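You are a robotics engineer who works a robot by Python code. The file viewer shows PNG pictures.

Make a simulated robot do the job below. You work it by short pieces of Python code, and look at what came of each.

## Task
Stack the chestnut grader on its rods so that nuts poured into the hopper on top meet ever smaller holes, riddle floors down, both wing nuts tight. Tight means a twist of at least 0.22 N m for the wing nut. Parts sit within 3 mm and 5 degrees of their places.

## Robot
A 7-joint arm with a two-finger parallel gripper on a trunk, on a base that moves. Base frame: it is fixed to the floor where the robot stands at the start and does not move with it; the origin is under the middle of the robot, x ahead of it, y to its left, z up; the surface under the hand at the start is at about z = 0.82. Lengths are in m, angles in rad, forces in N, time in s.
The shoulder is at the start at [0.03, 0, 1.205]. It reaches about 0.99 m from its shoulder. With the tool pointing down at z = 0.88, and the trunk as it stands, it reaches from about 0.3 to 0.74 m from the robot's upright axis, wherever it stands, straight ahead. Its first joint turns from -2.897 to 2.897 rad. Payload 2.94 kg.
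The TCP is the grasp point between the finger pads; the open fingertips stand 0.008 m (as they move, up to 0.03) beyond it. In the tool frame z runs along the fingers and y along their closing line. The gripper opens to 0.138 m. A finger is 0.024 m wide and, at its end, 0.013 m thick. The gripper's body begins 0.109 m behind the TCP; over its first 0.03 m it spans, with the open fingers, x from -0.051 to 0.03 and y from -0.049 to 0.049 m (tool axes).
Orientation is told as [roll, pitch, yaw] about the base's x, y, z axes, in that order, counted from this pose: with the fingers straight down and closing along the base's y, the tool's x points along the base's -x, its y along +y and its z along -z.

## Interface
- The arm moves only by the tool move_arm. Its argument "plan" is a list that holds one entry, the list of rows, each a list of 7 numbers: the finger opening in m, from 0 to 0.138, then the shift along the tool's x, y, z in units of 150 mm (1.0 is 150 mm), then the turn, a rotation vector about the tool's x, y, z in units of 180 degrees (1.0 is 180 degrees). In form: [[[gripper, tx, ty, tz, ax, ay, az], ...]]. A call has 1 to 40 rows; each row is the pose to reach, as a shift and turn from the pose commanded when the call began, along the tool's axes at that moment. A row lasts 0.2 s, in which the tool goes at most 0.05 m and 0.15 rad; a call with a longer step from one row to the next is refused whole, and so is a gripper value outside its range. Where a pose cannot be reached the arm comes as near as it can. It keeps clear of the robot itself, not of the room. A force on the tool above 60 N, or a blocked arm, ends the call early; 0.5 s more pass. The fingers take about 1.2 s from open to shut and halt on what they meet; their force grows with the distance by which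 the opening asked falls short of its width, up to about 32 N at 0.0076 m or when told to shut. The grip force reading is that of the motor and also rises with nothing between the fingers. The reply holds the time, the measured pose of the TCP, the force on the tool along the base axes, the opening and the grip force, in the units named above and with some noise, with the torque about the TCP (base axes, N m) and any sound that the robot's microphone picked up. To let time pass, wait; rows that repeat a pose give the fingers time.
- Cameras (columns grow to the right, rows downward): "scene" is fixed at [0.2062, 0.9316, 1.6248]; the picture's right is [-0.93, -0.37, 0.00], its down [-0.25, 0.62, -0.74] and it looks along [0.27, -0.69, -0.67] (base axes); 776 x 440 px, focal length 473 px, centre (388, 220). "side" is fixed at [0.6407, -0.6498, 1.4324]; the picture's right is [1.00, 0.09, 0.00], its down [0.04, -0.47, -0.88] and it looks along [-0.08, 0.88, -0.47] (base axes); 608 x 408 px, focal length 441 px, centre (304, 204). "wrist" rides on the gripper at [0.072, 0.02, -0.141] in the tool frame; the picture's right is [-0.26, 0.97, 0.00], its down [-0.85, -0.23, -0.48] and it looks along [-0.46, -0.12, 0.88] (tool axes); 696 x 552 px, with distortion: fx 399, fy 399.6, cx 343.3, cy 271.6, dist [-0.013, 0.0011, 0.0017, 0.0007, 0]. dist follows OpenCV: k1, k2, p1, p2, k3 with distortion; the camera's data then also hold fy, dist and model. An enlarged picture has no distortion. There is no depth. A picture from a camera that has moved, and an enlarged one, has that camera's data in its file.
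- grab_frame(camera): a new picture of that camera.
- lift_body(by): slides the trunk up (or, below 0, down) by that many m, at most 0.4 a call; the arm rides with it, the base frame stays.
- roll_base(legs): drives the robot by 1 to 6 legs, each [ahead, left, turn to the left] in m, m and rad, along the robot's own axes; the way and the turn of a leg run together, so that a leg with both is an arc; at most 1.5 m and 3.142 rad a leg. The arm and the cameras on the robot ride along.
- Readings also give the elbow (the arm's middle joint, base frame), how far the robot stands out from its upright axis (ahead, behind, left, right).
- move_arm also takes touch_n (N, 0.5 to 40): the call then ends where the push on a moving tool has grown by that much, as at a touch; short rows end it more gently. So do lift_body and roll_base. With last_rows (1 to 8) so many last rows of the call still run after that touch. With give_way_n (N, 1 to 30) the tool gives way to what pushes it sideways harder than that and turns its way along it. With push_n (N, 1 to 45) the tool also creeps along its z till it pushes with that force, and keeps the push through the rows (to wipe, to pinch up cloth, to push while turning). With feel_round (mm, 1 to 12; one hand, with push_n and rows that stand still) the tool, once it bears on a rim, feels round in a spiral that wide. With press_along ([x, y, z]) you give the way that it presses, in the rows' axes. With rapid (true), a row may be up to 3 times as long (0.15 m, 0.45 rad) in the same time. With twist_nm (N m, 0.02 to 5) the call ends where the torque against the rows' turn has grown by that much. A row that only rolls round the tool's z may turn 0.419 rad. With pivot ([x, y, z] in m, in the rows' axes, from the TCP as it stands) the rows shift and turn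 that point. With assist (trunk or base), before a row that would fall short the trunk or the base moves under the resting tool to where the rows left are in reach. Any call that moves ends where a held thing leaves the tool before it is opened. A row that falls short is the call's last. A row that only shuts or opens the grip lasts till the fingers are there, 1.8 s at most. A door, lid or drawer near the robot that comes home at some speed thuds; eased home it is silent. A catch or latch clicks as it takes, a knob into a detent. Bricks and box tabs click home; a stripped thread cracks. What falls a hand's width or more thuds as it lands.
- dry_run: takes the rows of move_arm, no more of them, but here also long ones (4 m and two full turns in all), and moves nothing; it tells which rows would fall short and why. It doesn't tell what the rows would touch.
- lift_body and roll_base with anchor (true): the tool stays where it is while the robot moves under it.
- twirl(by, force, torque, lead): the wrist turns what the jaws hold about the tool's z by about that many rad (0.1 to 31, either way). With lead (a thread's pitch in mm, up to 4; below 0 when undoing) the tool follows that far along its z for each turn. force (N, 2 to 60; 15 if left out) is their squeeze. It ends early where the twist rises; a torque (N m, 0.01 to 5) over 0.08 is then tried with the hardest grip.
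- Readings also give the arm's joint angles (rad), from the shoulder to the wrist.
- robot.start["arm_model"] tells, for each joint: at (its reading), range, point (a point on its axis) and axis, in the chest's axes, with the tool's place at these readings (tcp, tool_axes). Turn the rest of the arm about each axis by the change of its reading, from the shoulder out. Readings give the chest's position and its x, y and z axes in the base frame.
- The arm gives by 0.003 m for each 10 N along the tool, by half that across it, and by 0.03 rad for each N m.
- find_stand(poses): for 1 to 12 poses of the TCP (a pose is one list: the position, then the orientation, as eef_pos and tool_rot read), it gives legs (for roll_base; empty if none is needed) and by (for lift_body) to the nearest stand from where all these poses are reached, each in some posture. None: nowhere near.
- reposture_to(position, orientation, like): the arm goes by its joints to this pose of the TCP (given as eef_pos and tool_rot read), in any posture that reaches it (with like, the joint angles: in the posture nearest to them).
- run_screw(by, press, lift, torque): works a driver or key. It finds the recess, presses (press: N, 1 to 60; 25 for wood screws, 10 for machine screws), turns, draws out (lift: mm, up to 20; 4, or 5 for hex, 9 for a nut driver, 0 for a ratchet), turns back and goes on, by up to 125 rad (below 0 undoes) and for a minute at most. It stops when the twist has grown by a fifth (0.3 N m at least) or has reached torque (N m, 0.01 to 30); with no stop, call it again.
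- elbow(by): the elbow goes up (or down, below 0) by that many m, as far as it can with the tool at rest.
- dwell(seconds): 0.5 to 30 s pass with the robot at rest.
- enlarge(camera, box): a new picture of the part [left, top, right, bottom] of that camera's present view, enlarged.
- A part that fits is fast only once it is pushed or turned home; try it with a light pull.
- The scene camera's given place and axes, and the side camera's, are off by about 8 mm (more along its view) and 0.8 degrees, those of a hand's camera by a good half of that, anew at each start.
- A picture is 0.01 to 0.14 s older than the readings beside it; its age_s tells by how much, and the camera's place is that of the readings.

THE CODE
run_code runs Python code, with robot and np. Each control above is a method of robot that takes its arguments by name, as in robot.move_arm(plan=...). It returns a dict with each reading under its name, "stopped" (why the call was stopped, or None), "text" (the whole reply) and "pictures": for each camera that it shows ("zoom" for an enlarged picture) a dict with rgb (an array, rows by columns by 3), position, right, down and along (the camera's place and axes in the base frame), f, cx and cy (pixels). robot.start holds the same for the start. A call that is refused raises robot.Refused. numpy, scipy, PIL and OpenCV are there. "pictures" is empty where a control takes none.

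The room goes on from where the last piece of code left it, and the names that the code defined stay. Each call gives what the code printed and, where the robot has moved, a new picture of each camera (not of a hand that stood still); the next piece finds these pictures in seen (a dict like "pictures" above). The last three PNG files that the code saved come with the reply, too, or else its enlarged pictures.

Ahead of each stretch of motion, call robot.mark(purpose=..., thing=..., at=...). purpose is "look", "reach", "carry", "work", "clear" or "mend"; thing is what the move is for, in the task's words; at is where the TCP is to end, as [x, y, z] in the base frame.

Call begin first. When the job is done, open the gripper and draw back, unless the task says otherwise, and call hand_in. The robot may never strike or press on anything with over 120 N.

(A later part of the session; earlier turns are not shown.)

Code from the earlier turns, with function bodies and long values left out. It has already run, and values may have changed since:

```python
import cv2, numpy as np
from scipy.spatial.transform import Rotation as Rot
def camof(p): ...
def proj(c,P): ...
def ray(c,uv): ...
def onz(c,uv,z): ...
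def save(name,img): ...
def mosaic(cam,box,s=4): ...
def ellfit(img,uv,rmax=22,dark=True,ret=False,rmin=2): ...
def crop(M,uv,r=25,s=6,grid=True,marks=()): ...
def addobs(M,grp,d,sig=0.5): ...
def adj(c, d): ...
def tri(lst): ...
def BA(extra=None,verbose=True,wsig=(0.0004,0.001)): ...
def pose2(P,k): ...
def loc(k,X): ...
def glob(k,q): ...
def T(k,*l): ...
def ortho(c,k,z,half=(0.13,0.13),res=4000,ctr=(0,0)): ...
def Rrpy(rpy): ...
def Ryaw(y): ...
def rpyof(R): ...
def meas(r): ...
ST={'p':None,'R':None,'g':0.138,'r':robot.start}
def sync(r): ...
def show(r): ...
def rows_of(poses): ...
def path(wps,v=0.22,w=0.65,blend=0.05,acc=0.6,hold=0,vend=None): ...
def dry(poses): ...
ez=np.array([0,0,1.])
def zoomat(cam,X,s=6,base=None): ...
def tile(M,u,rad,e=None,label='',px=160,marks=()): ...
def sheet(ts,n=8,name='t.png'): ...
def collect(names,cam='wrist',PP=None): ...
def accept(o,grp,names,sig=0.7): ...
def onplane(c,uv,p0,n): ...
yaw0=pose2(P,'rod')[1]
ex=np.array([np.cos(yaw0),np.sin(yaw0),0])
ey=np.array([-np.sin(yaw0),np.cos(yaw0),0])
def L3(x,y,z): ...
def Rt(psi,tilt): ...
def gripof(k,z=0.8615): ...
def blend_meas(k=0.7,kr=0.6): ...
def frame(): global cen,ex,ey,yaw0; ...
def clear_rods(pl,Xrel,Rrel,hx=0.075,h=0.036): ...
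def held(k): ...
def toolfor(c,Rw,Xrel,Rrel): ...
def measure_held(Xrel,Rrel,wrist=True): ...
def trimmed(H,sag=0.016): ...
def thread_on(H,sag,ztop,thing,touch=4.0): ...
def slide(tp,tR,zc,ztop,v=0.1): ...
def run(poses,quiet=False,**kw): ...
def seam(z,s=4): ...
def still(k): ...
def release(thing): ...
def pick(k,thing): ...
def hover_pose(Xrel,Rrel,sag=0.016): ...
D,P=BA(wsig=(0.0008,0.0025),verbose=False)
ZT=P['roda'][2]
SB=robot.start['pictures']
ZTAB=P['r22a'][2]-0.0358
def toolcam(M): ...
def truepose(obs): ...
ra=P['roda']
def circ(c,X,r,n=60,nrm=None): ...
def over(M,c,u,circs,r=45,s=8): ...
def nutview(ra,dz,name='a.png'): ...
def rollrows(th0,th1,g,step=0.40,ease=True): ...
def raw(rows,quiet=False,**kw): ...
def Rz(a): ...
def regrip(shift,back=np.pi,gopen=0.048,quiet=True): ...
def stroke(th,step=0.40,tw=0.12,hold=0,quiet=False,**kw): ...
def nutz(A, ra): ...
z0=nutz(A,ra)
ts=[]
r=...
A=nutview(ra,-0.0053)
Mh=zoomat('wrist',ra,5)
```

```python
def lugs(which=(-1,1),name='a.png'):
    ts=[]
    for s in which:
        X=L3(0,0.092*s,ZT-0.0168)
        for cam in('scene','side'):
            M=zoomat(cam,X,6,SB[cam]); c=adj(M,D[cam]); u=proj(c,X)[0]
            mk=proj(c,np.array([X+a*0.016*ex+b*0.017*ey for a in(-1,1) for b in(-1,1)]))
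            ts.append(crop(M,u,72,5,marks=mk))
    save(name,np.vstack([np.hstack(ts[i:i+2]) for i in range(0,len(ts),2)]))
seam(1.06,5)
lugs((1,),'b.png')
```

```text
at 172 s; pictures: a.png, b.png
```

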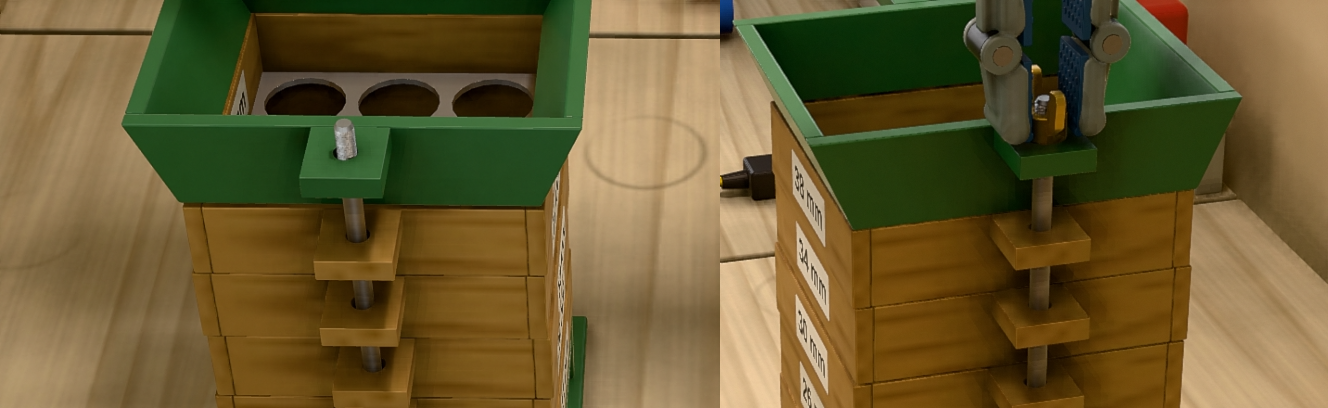

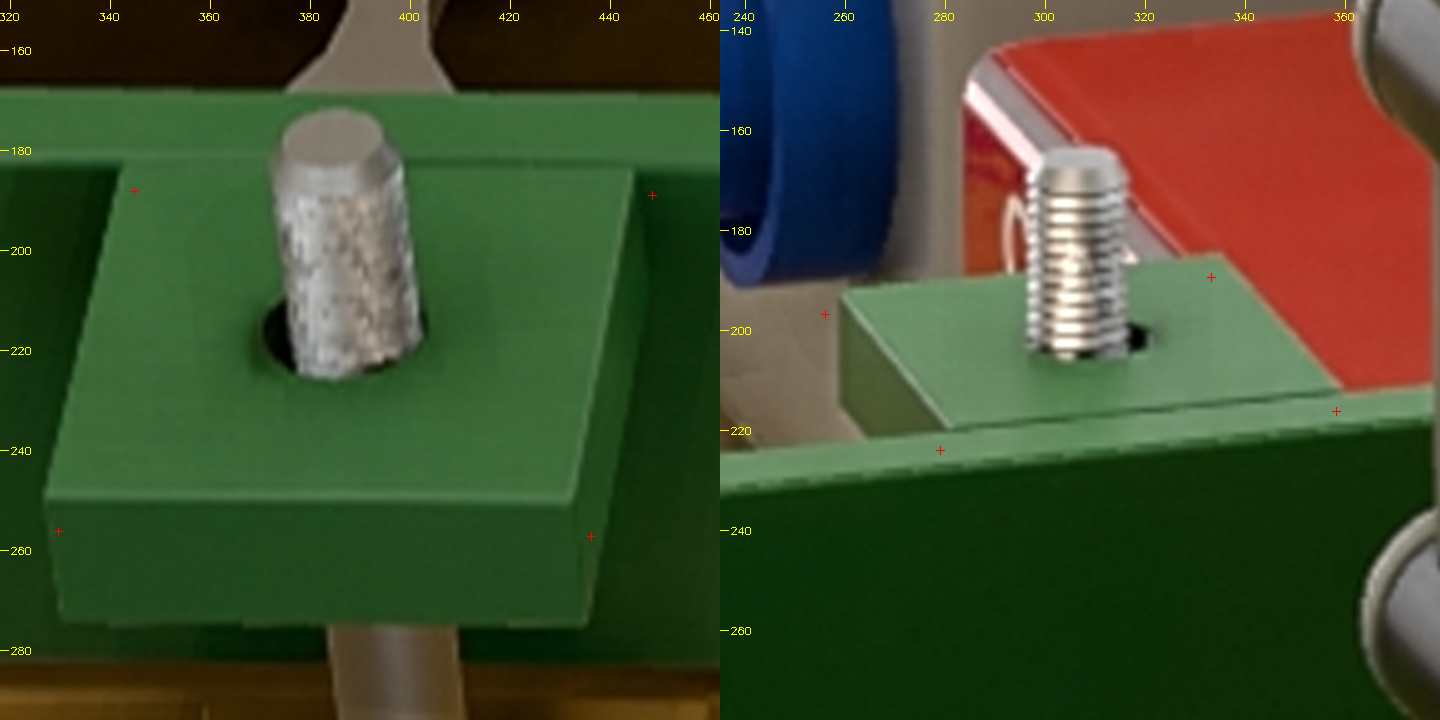

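```python
stateA=dict(p=ST['p'].copy(),R=ST['R'].copy(),meas=meas(ST['r']))
blend_meas(0.6,0.4)
n1=P['n1']; w=P['n1w1']-P['n1w2']; psi=np.arctan2(w[1],w[0]); print(np.degrees(psi))
Rk=Ryaw(psi); gk=np.array([n1[0],n1[1],ZTAB+0.003+0.026])
p0,Rq=ST['p'].copy(),ST['R']
W=[(p0+ez*0.05,Rq,0.036,0.025),(L3(-0.13,0.17,1.165),Ryaw(np.radians(-10)),0.036,0.08),(gk+ez*0.12,Rk,0.036,0.05),(gk+ez*0.036,Rk,0.036)]
pl=path(W,hold=1); dry(pl+[(gk,Rk,0.03)])
print([np.round(loc('rod',x[0])[0],3).tolist() for x in pl])
robot.mark(purpose='clear',thing='first wing nut',at=(p0+ez*0.05).tolist())
run([(p0,Rq,0.036)],quiet=True)
robot.mark(purpose='reach',thing='second wing nut',at=gk.tolist())
r=run(path(W,hold=1))
Mn=zoomat('wrist',n1,4); save('a.png',Mn['img']); print(proj(adj(Mn,D['wm']),n1))
A=[zoomat('scene',n1,6,SB['scene']),zoomat('side',n1,6,SB['side'])]
save('b.png',np.hstack([over(M,adj(M,D[c]),proj(adj(M,D[c]),n1)[0]-[0,25],[(n1,0.009),(n1,0.0044)],90,4) for M,c in zip(A,['scene','side'])]))
```

```text
21.79972952603204
21 every row is in reach
[[0.0, -0.092, 1.138], [0.0, -0.092, 1.159], [-0.009, -0.073, 1.179], [-0.025, -0.04, 1.177], [-0.041, -0.008, 1.175], [-0.058, 0.025, 1.173], [-0.074, 0.057, 1.172], [-0.09, 0.09, 1.17], [-0.106, 0.122, 1.168], [-0.122, 0.155, 1.16], [-0.135, 0.185, 1.136], [-0.144, 0.21, 1.102], [-0.152, 0.234, 1.065], [-0.161, 0.257, 1.029], [-0.169, 0.28, 0.992], [-0.173, 0.293, 0.951], [-0.174, 0.295, 0.915], [-0.174, 0.295, 0.893], [-0.174, 0.295, 0.885], [-0.174, 0.295, 0.885]]
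t 177.2 stop: None pos [0.3369, 0.4655, 0.8853] rot [-0.003, -0.001, 0.376] F [-0.6, 0.7, -0.3] T [-0.02, 0.01, 0.0] w 0.0362 0.1 q [-1.126, 0.883, 0.012, 1.574, -0.016, 0.686, 0.768] el [0.2341, 0.2396, 1.4088]
    ["joints allow a turn about the tool's z of: [2.967, -4.538]"]
    err mm [-0.7277 -0.1907 -0.0652] mrad [-2.4187 -2.0372 -4.4786]
[[351.3619 275.2625]]
at 177 s; pictures: scene, wrist, side, a.png, b.png
```

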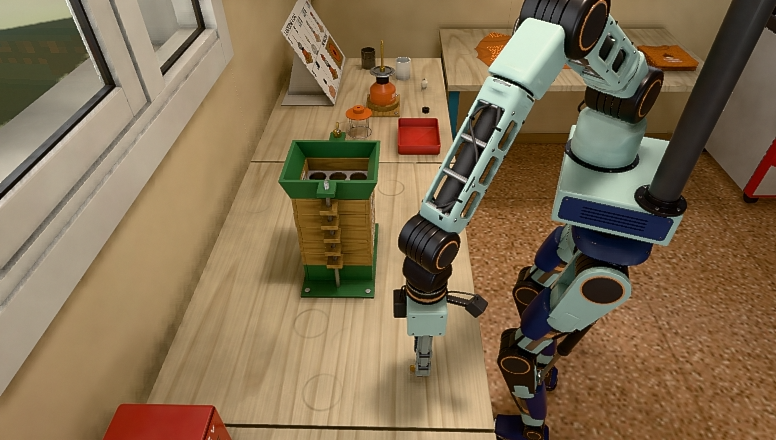

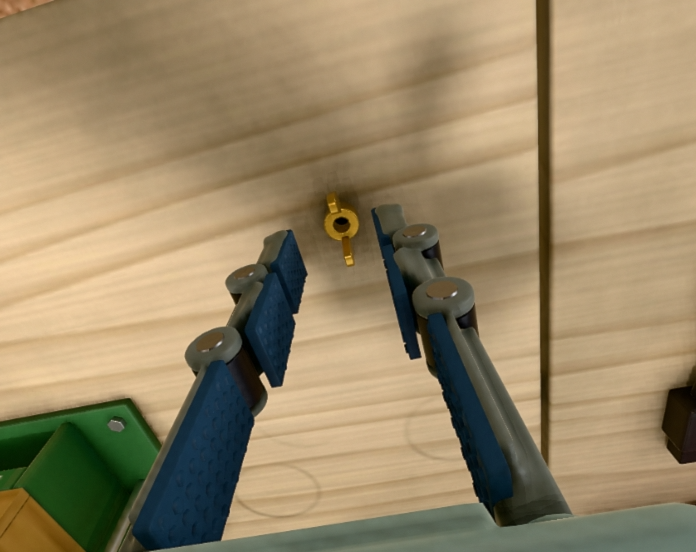

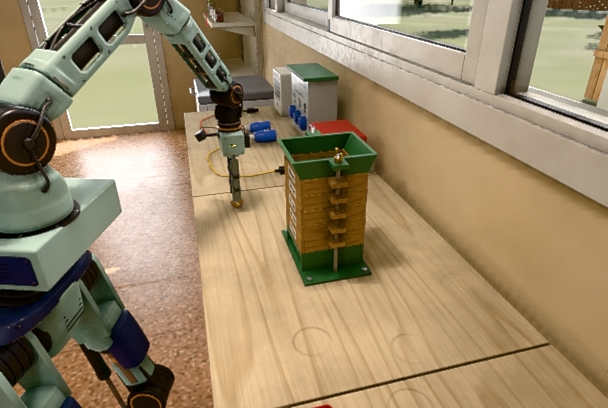

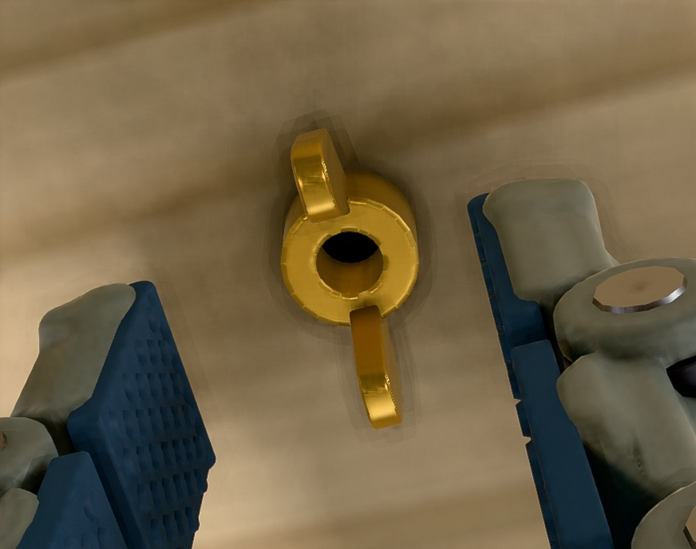

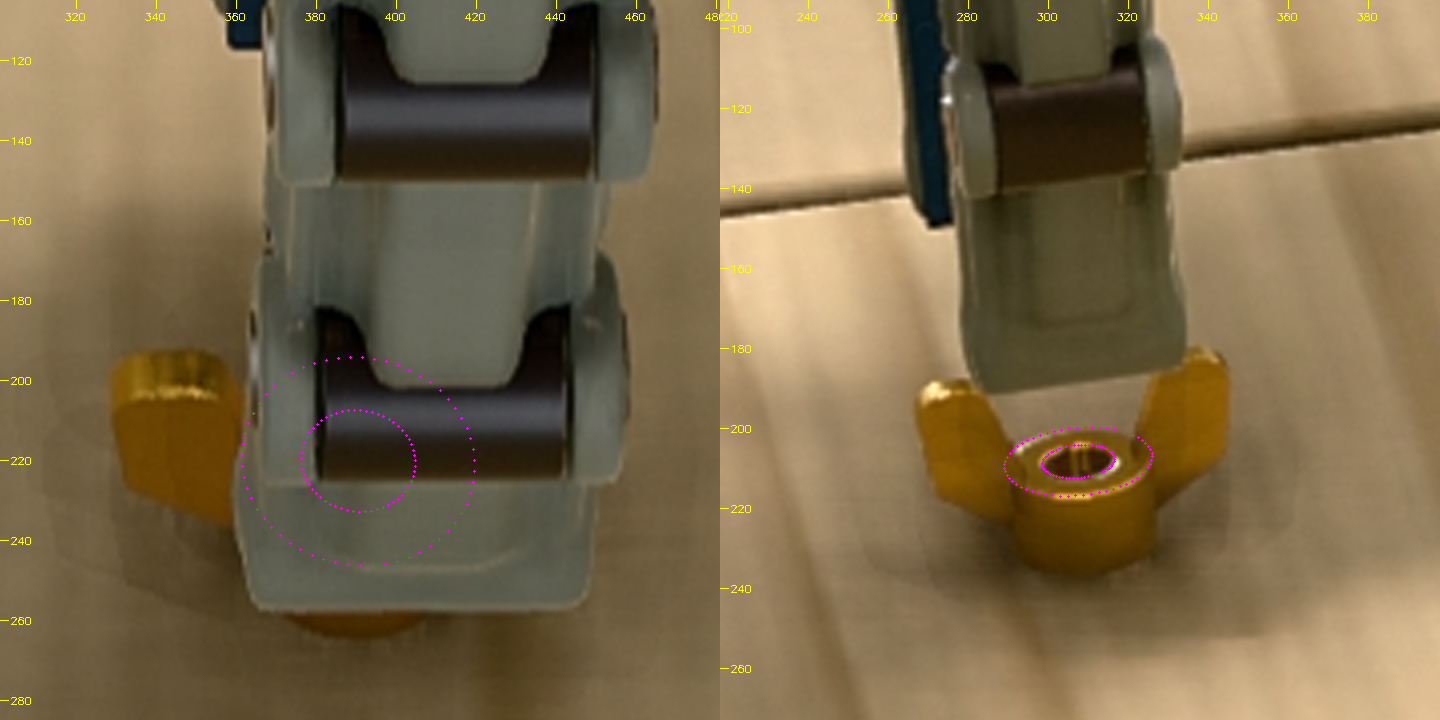

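```python
o=collect(['bolt_bn'])
pt,Rtrue=truepose([(Mn,np.array([350,261.5]),n1,1.0)]+[(o[n][0],o[n][1],P[n],1.5) for n in o])
nl=Rtrue.T@(n1-pt)
print((pt-ST['p'])*1000,Rot.from_matrix(Rtrue@ST['R'].T).as_rotvec()*1000,'nut in tool',nl)
```

```text
pnp res [-0.2 -0.1  0.2  0.1]
[-1.0346 -1.8162 -0.3163] [-3.0765 -2.1861 -2.8987] nut in tool [-0.0016  0.0015  0.0535]
at 177 s; pictures: t.png
```

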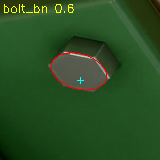

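```python
Rk=Rot.from_rotvec([0.0028,0.002,0.003]).as_matrix()@ST['R']
gk=n1-Ryaw(psi)@np.array([0.0003,0.0005,0.0180])-(pt-ST['p']); print(gk-ST['p'])
robot.mark(purpose='reach',thing='second wing nut',at=gk.tolist())
r=run(path([(gk+ez*0.018,Rk,0.034,0.01),(gk,Rk,0.032)],v=0.08)+[(gk,Rk,0.0)]*2)
assert 0.014<r['gripper_width']<0.02 and abs(r['contact_force'][2])<6
rb=P['rodb']; hp=np.array([rb[0],rb[1],ZT+0.006+0.029])-(pt-ST['p'])*0; hR=Ryaw(yaw0+np.pi/2)
pl=path([(gk+ez*0.07,Rk,0,0.04),(L3(-0.10,0.20,1.172),Ryaw(np.radians(85)),0,0.07),(hp+ez*0.022,hR,0,0.02),(hp,hR,0)],v=0.2,hold=2); dry(pl)
print([np.round(loc('rod',x[0])[0],3).tolist() for x in pl])
robot.mark(purpose='carry',thing='second wing nut',at=hp.tolist())
r=run(pl)
nt=hp-ez*0.018
A=[zoomat('scene',nt,6,SB['scene']),zoomat('side',nt,6,SB['side'])]
save('a.png',np.hstack([over(M,adj(M,D[c]),proj(adj(M,D[c]),nt)[0]+[0,18],[(nt,0.009),(nt,0.0044),(nt-ez*0.011,0.009)],45,8) for M,c in zip(A,['scene','side'])]))
print([proj(adj(M,D[c]),nt) for M,c in zip(A,['scene','side'])])
Mh=zoomat('wrist',nt,5); save('c.png',Mh['img'])
```

```text
[ 0.0015  0.0015 -0.0355]
t 179.7 stop: None pos [0.3383, 0.466, 0.8496] rot [0.005, 0.003, 0.387] F [-0.4, 0.4, 0.1] T [0.0, -0.02, -0.02] w 0.0178 31.7 q [-1.119, 0.958, 0.017, 1.552, -0.017, 0.63, 0.756] el [0.2419, 0.2505, 1.3844]
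    ['mean force: [-0.14, -0.01, 0.24]', "joints allow a turn about the tool's z of: [2.967, -4.538]"]
    err mm [-0.8265 -1.1541 -0.2644] mrad [0.7127 2.6499 3.5184]
20 every row is in reach
[[-0.172, 0.296, 0.856], [-0.172, 0.296, 0.874], [-0.171, 0.295, 0.904], [-0.166, 0.288, 0.94], [-0.158, 0.277, 0.968], [-0.15, 0.267, 0.997], [-0.142, 0.256, 1.025], [-0.134, 0.245, 1.053], [-0.126, 0.235, 1.081], [-0.118, 0.224, 1.109], [-0.11, 0.213, 1.138], [-0.097, 0.198, 1.159], [-0.077, 0.175, 1.17], [-0.052, 0.148, 1.172], [-0.026, 0.12, 1.171], [-0.006, 0.098, 1.17], [-0.0, 0.092, 1.155], [-0.0, 0.092, 1.149], [-0.0, 0.092, 1.149], [-0.0, 0.092, 1.149]]
t 183.8 stop: None pos [0.5712, 0.3341, 1.1489] rot [-0.004, 0.001, 1.928] F [0.7, 0.0, 0.0] T [-0.01, -0.02, -0.03] w 0.0178 32.2 q [-0.476, 0.661, 0.332, 1.173, -0.211, 1.337, -1.134] el [0.3186, 0.0915, 1.4664]
    ['mean force: [-0.08, 0.24, -0.03]', "joints allow a turn about the tool's z of: [4.538, -2.094]"]
    err mm [ 0.1209 -1.1127 -0.2075] mrad [ 0.4526 -4.0982  4.464 ]
[array([[391.0679, 221.201 ]]), array([[306.6507, 206.9419]])]
at 184 s; pictures: scene, wrist, side, a.png, c.png
```

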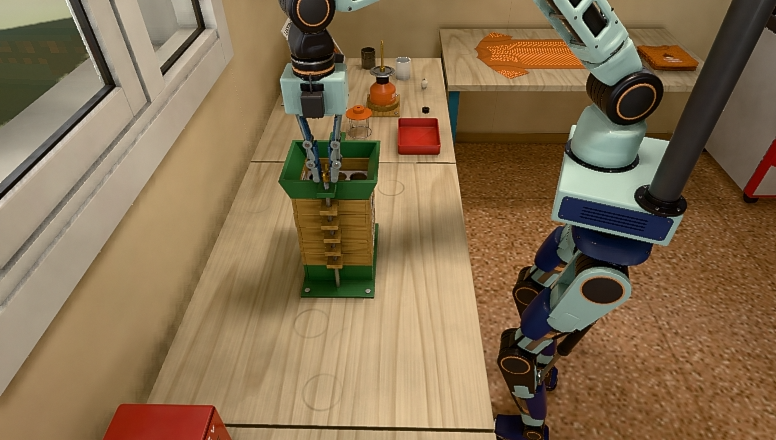

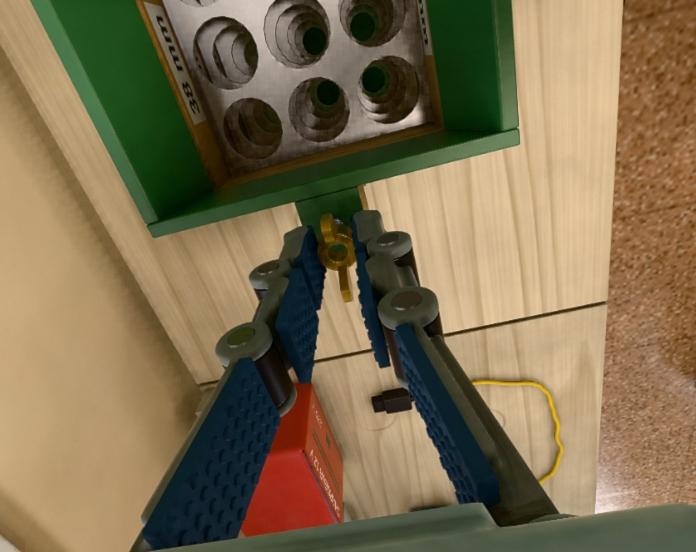

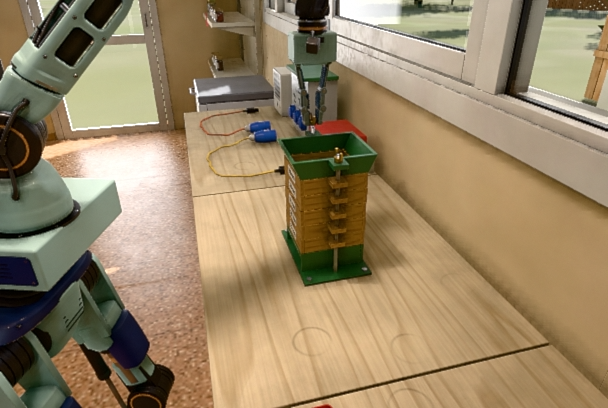

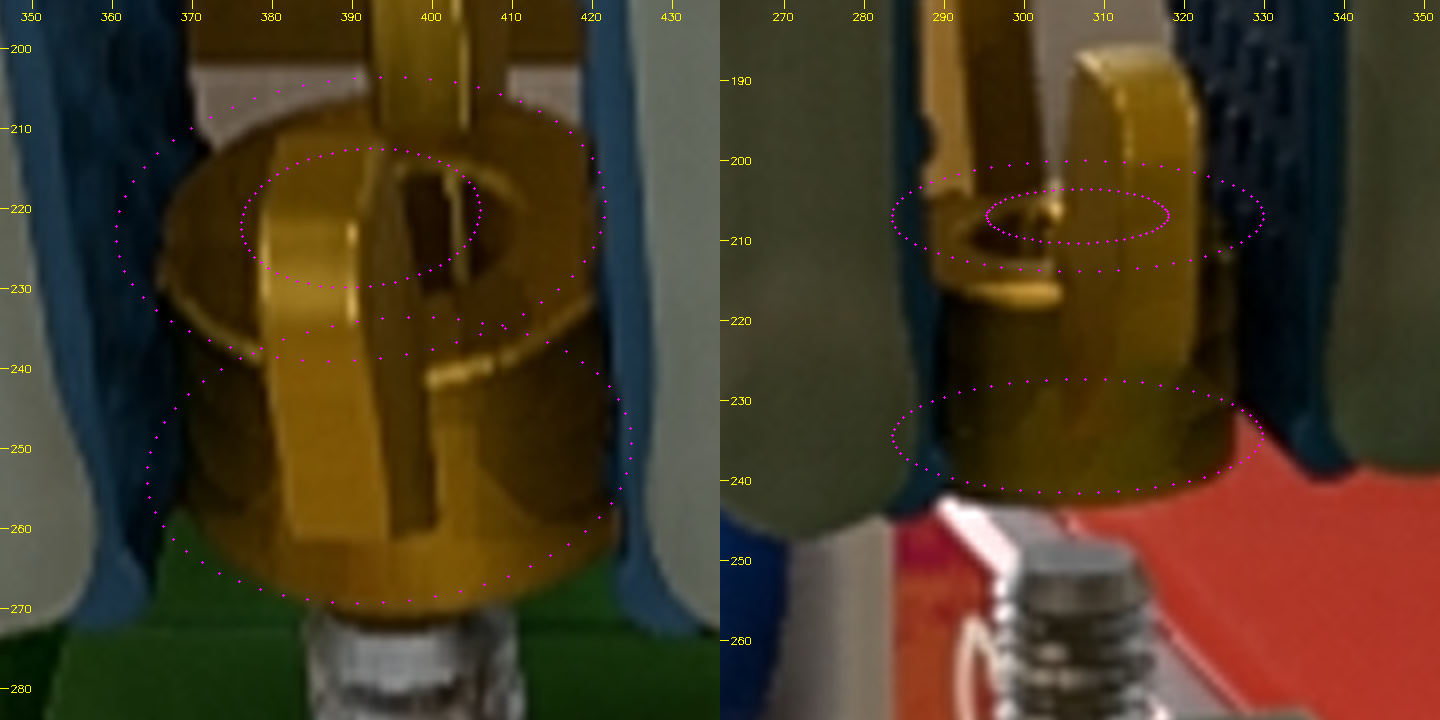

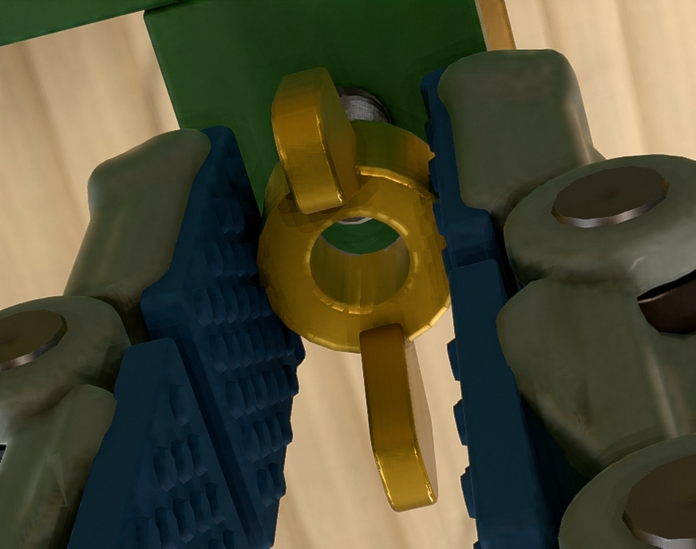

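```python
cs,cd=adj(A[0],D['scene']),adj(A[1],D['side'])
nt=tri([(cs,(395.8,224.0)),(cd,(303.6,209.4))]); print((nt-rb)@np.array([ex,ey,ez]).T*1000,[proj(c,nt) for c in(cs,cd)])
assert np.linalg.norm((nt-rb)[:2])<0.003
Q=Rot.from_rotvec([0,0.003,-0.002]).as_matrix()
tp=np.array([rb[0],rb[1],nt[2]])+Q@(ST['p']-nt); tR=Q@ST['R']; z_hover=tp[2]; gap=nt[2]-0.011-ZT; print(gap)
robot.mark(purpose='carry',thing='second wing nut',at=(tp-ez*(gap+0.0115)).tolist())
zs=[0.001,0.002]+list(np.arange(0.004,gap+0.0165,0.002))
r=run([(tp-ez*z,tR,0) for z in zs],touch_n=3.0)
print('depth below tip mm',(z_hover-ST['p'][2]-gap)*1000)
A=nutview(rb,0.0)
Mh=zoomat('wrist',rb,5); save('c.png',Mh['img'])
```

```text
[-1.268   0.0733 16.091 ] [array([[395.6057, 223.9112]]), array([[303.4552, 209.4721]])]
0.005082638579672949
t 186.7 stop: stopped in row 11: the force on the tool changed by as much as was asked; the commanded pose now lies on the row's line, as far along as the tool got pos [0.5711, 0.3351, 1.1336] rot [-0.003, 0.001, 1.925] F [-0.4, 0.6, 0.1] T [0.02, 0.01, 0.02] w 0.0178 32.0 q [-0.475, 0.675, 0.33, 1.197, -0.215, 1.3, -1.131] el [0.3215, 0.0957, 1.4659]
    ["joints allow a turn about the tool's z of: [4.538, -2.094]", "stopped in row 11: the force on the tool changed by as much as was asked; the commanded pose now lies on the row's line, as far along as the tool got"]
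    err mm [-1.2518 -0.4795 -0.0037] mrad [ 0.0993 -6.1608  3.4633]
depth below tip mm 10.41736142032712
at 187 s; pictures: scene, wrist, side, a.png, c.png
```

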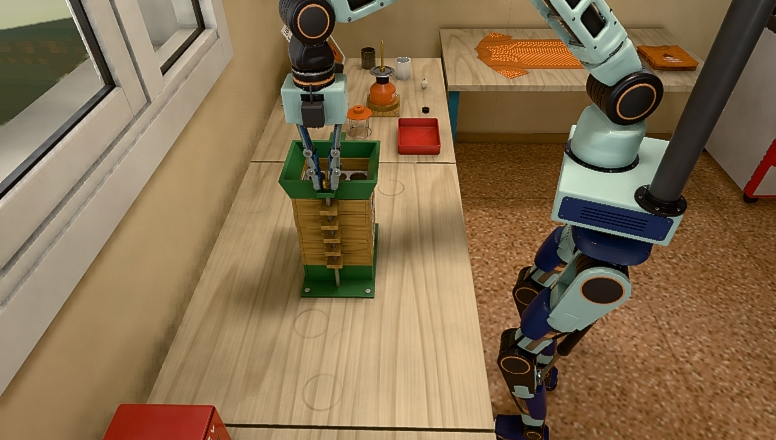

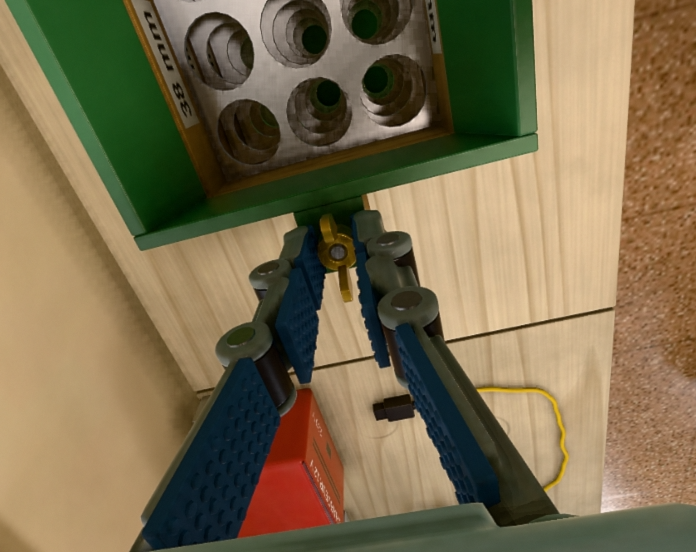

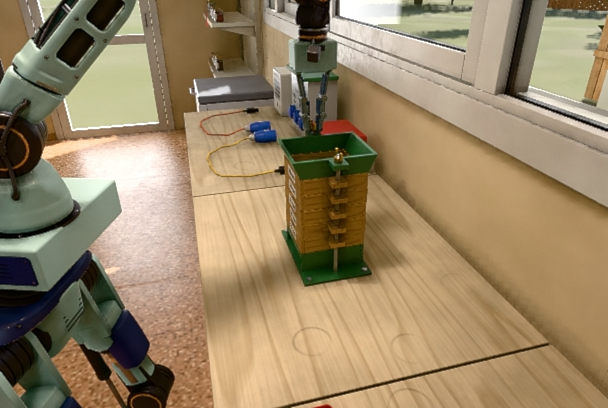

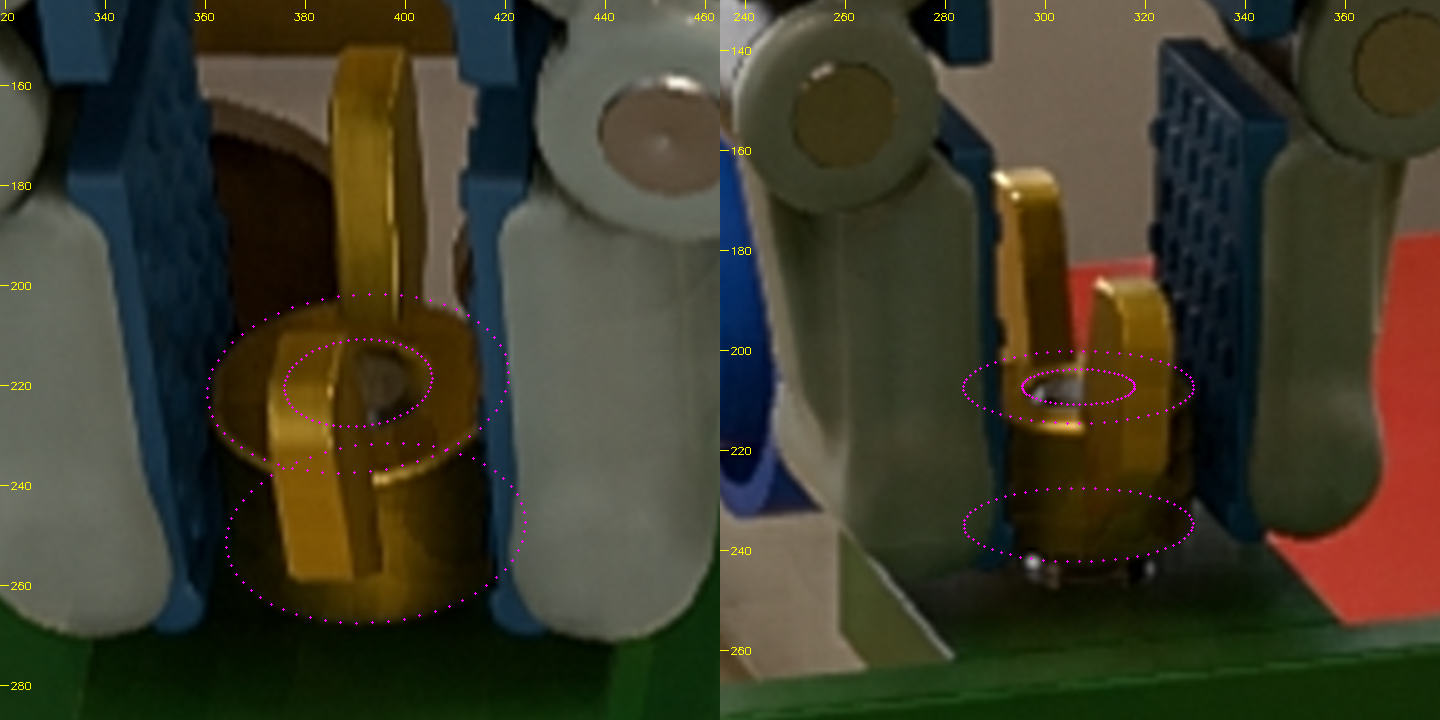

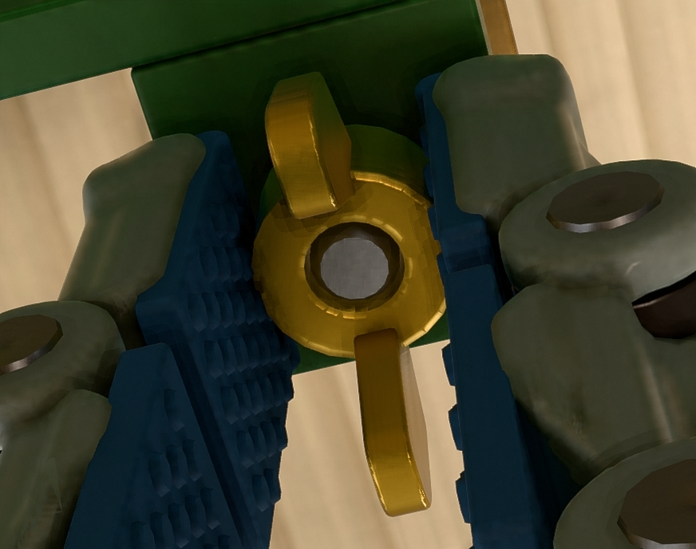

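```python
robot.mark(purpose='work',thing='second wing nut',at=ST['p'].tolist())
zb0=nutz(A,rb)
r=raw(rollrows(0,np.pi,0.0,0.33)+[[0,0,0,0,0,0,1.0]]*2,push_n=4.0,twist_nm=0.15)
assert not r['stopped']
ST['R']=ST['R']@Rz(np.pi); ST['p'][2]-=0.0019
A=nutview(rb,-0.0006); print('   wing',nutz(A,rb)-zb0)
import re
def meanF(r):
    m=re.search(r'mean force: \[(.*?)\]',r['text']); return np.array([float(v) for v in m.group(1).split(',')]) if m else np.array(r['contact_force'])
F=meanF(r)
for i in range(5):
    sh=np.array([F[0]*0.00008,F[1]*0.00008,0.0024]) if i==0 else np.array([0,0,-0.000625])
    regrip(sh)
    r=stroke(np.pi)
    A=nutview(rb,-0.0009-0.000625*(i+1)); dz=nutz(A,rb)-zb0; print('   wing',dz)
    if r['stopped'] or (i==1 and dz>-0.9): break
Mh=zoomat('wrist',rb,5); save('c.png',Mh['img'])
```

```text
t 189.6 stop: None pos [0.5713, 0.3353, 1.1323] rot [0.002, 0.004, -1.223] F [0.4, 1.2, 3.6] T [-0.05, 0.08, 0.0] w 0.0178 32.0 q [-0.833, 0.672, -0.29, 1.199, 0.19, 1.293, 1.775] el [0.2825, 0.146, 1.4666]
    ['mean force: [0.29, -0.25, 3.74]', "joints allow a turn about the tool's z of: [1.396, -5.236]"]
   wing -0.8088430794084154
t 196.1 stop: None pos [0.5717, 0.3351, 1.1329] rot [-0.001, 0.002, -1.223] F [-1.5, -0.4, 0.7] T [0.04, -0.05, -0.05] w 0.0178 31.9 q [-0.819, 0.674, -0.264, 1.19, 0.171, 1.302, 1.785] el [0.2833, 0.1455, 1.4654]
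    ["joints allow a turn about the tool's z of: [1.396, -5.236]"]
   wing -1.2132646191126213
t 202.8 stop: None pos [0.5707, 0.3359, 1.1321] rot [0.0, 0.007, -1.223] F [-1.0, 1.0, 0.1] T [0.09, 0.03, 0.01] w 0.0178 32.0 q [-0.822, 0.67, -0.272, 1.194, 0.18, 1.299, 1.778] el [0.2813, 0.1446, 1.4669]
    ["joints allow a turn about the tool's z of: [1.396, -5.236]"]
   wing -2.0221076985210367
t 208.5 stop: None pos [0.5722, 0.335, 1.1305] rot [-0.001, 0.002, -1.216] F [0.0, 0.7, 0.7] T [-0.05, -0.03, 0.04] w 0.0178 31.7 q [-0.829, 0.672, -0.281, 1.196, 0.182, 1.297, 1.773] el [0.2814, 0.1461, 1.464]
    ["joints allow a turn about the tool's z of: [1.396, -5.236]"]
   wing -2.4265292382252444
t 214.9 stop: None pos [0.5725, 0.3355, 1.1303] rot [0.0, 0.003, -1.219] F [-0.4, -1.0, 0.1] T [0.03, -0.05, -0.06] w 0.0178 32.2 q [-0.815, 0.67, -0.257, 1.199, 0.168, 1.292, 1.782] el [0.2834, 0.1455, 1.4636]
    ["joints allow a turn about the tool's z of: [1.396, -5.236]"]
   wing -3.2353723176336597
t 221.6 stop: None pos [0.5724, 0.3349, 1.1307] rot [-0.003, 0.001, -1.217] F [-0.3, 0.9, -0.2] T [-0.02, -0.01, 0.04] w 0.0178 31.9 q [-0.819, 0.674, -0.267, 1.196, 0.173, 1.295, 1.778] el [0.2826, 0.1469, 1.468]
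    ["joints allow a turn about the tool's z of: [1.396, -5.236]"]
   wing -3.6397938573378674
at 222 s; pictures: scene, wrist, side, a.png, c.png
```

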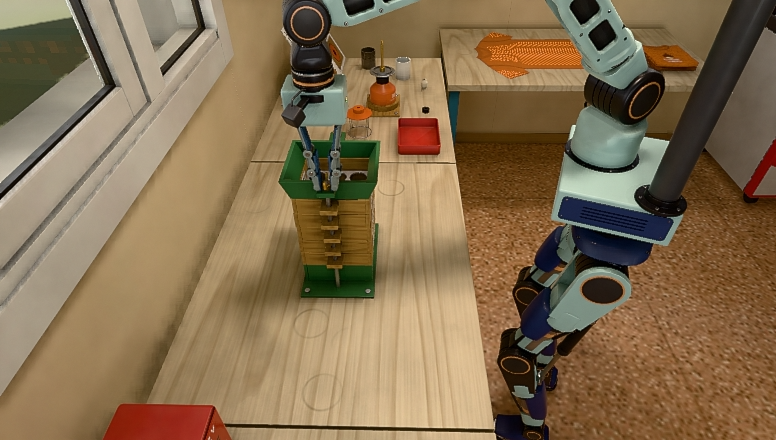

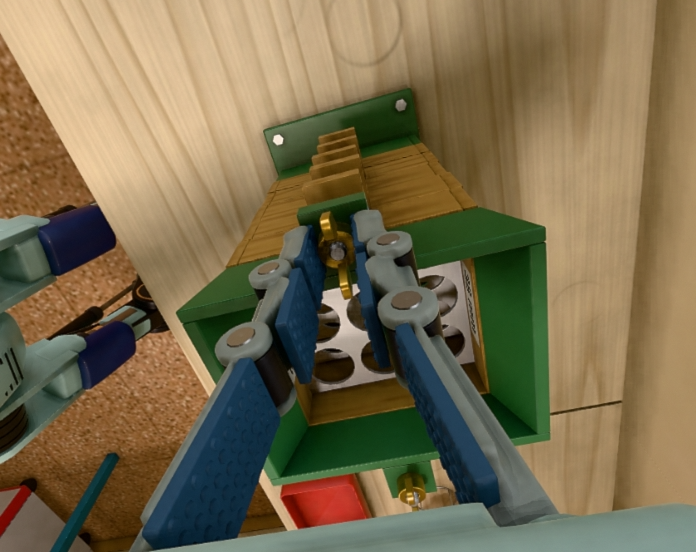

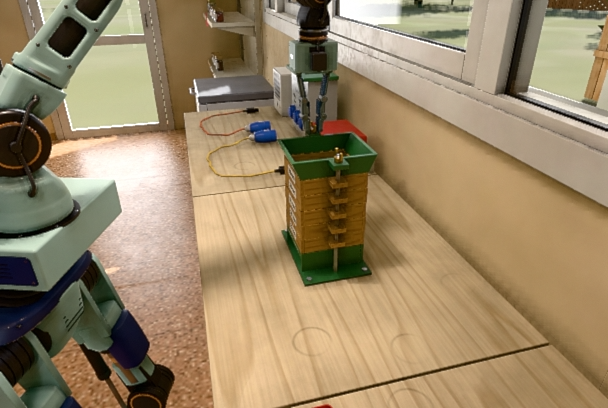

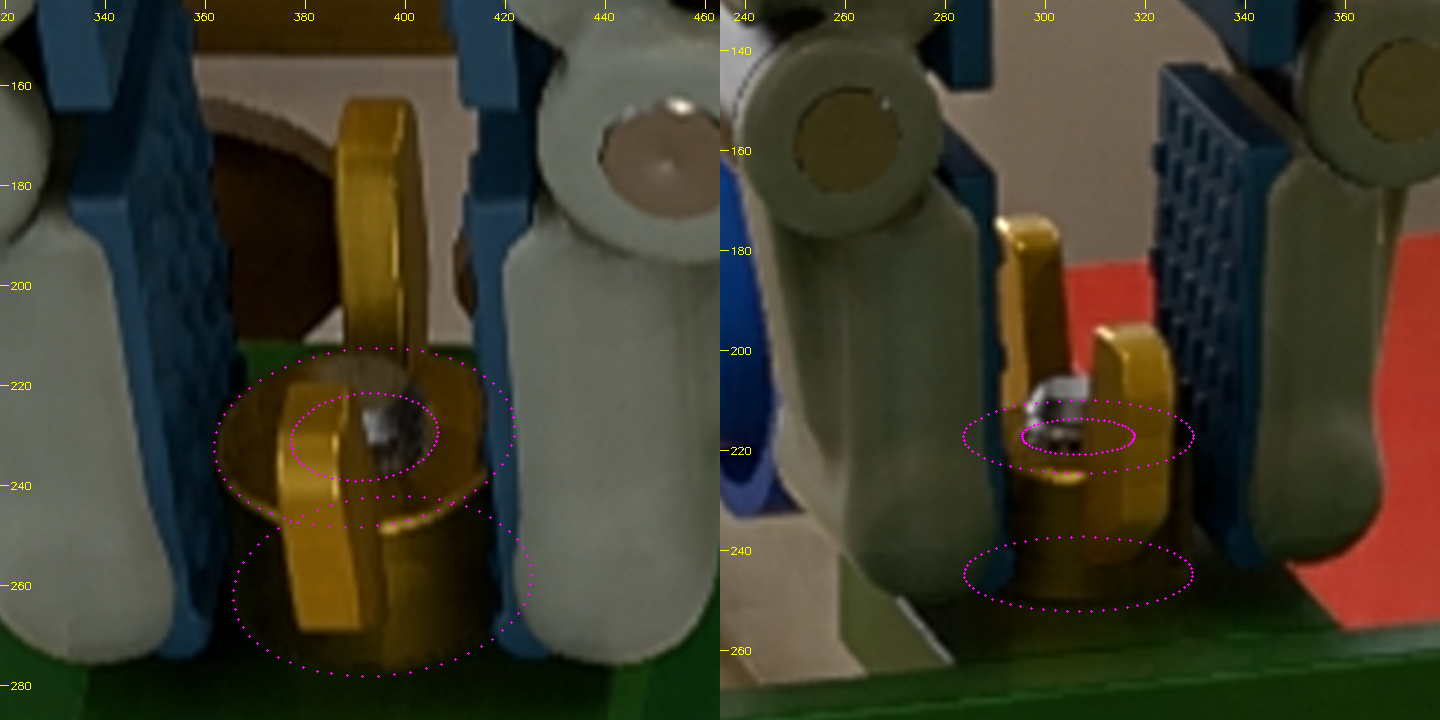

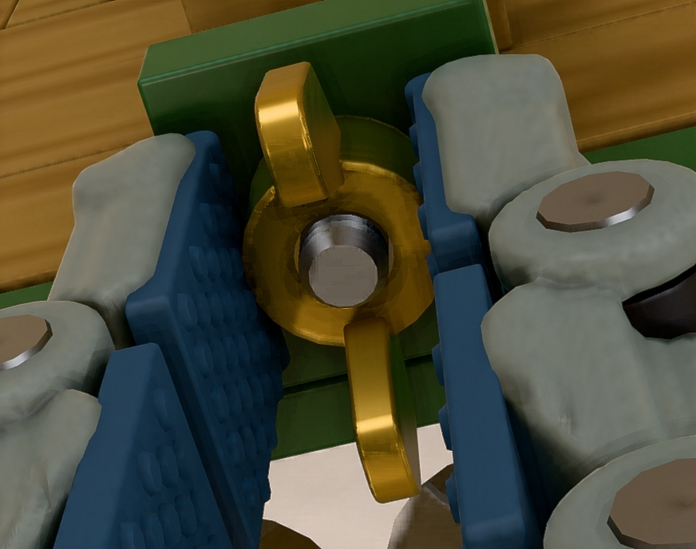

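```python
regrip(np.array([0,0,-0.000625]))
r=stroke(np.pi,0.25,0.12)
if not r['stopped']:
    regrip(np.array([0,0,-0.000625]))
    r=stroke(np.pi,0.14,0.12)
A=nutview(rb,-0.0053); print('   wing',nutz(A,rb)-zb0)
lugs(name='b.png')
Mh=zoomat('wrist',rb,5); save('c.png',Mh['img'])
```

```text
t 228.8 stop: None pos [0.5717, 0.3356, 1.1293] rot [-0.004, 0.0, -1.221] F [-0.5, -0.7, 0.0] T [-0.05, -0.02, -0.02] w 0.0178 31.9 q [-0.826, 0.677, -0.274, 1.196, 0.176, 1.295, 1.782] el [0.2854, 0.1483, 1.465]
    ["joints allow a turn about the tool's z of: [1.396, -5.236]"]
t 240.3 stop: None pos [0.5718, 0.3354, 1.1289] rot [-0.002, 0.0, -1.214] F [-1.5, -0.2, -1.8] T [0.03, -0.07, 0.04] w 0.0178 31.8 q [-0.829, 0.677, -0.283, 1.199, 0.182, 1.292, 1.772] el [0.2836, 0.1458, 1.465]
    ["joints allow a turn about the tool's z of: [1.396, -5.236]"]
   wing -5.257480016154696
at 240 s; pictures: scene, wrist, side, a.png, b.png, c.png
```

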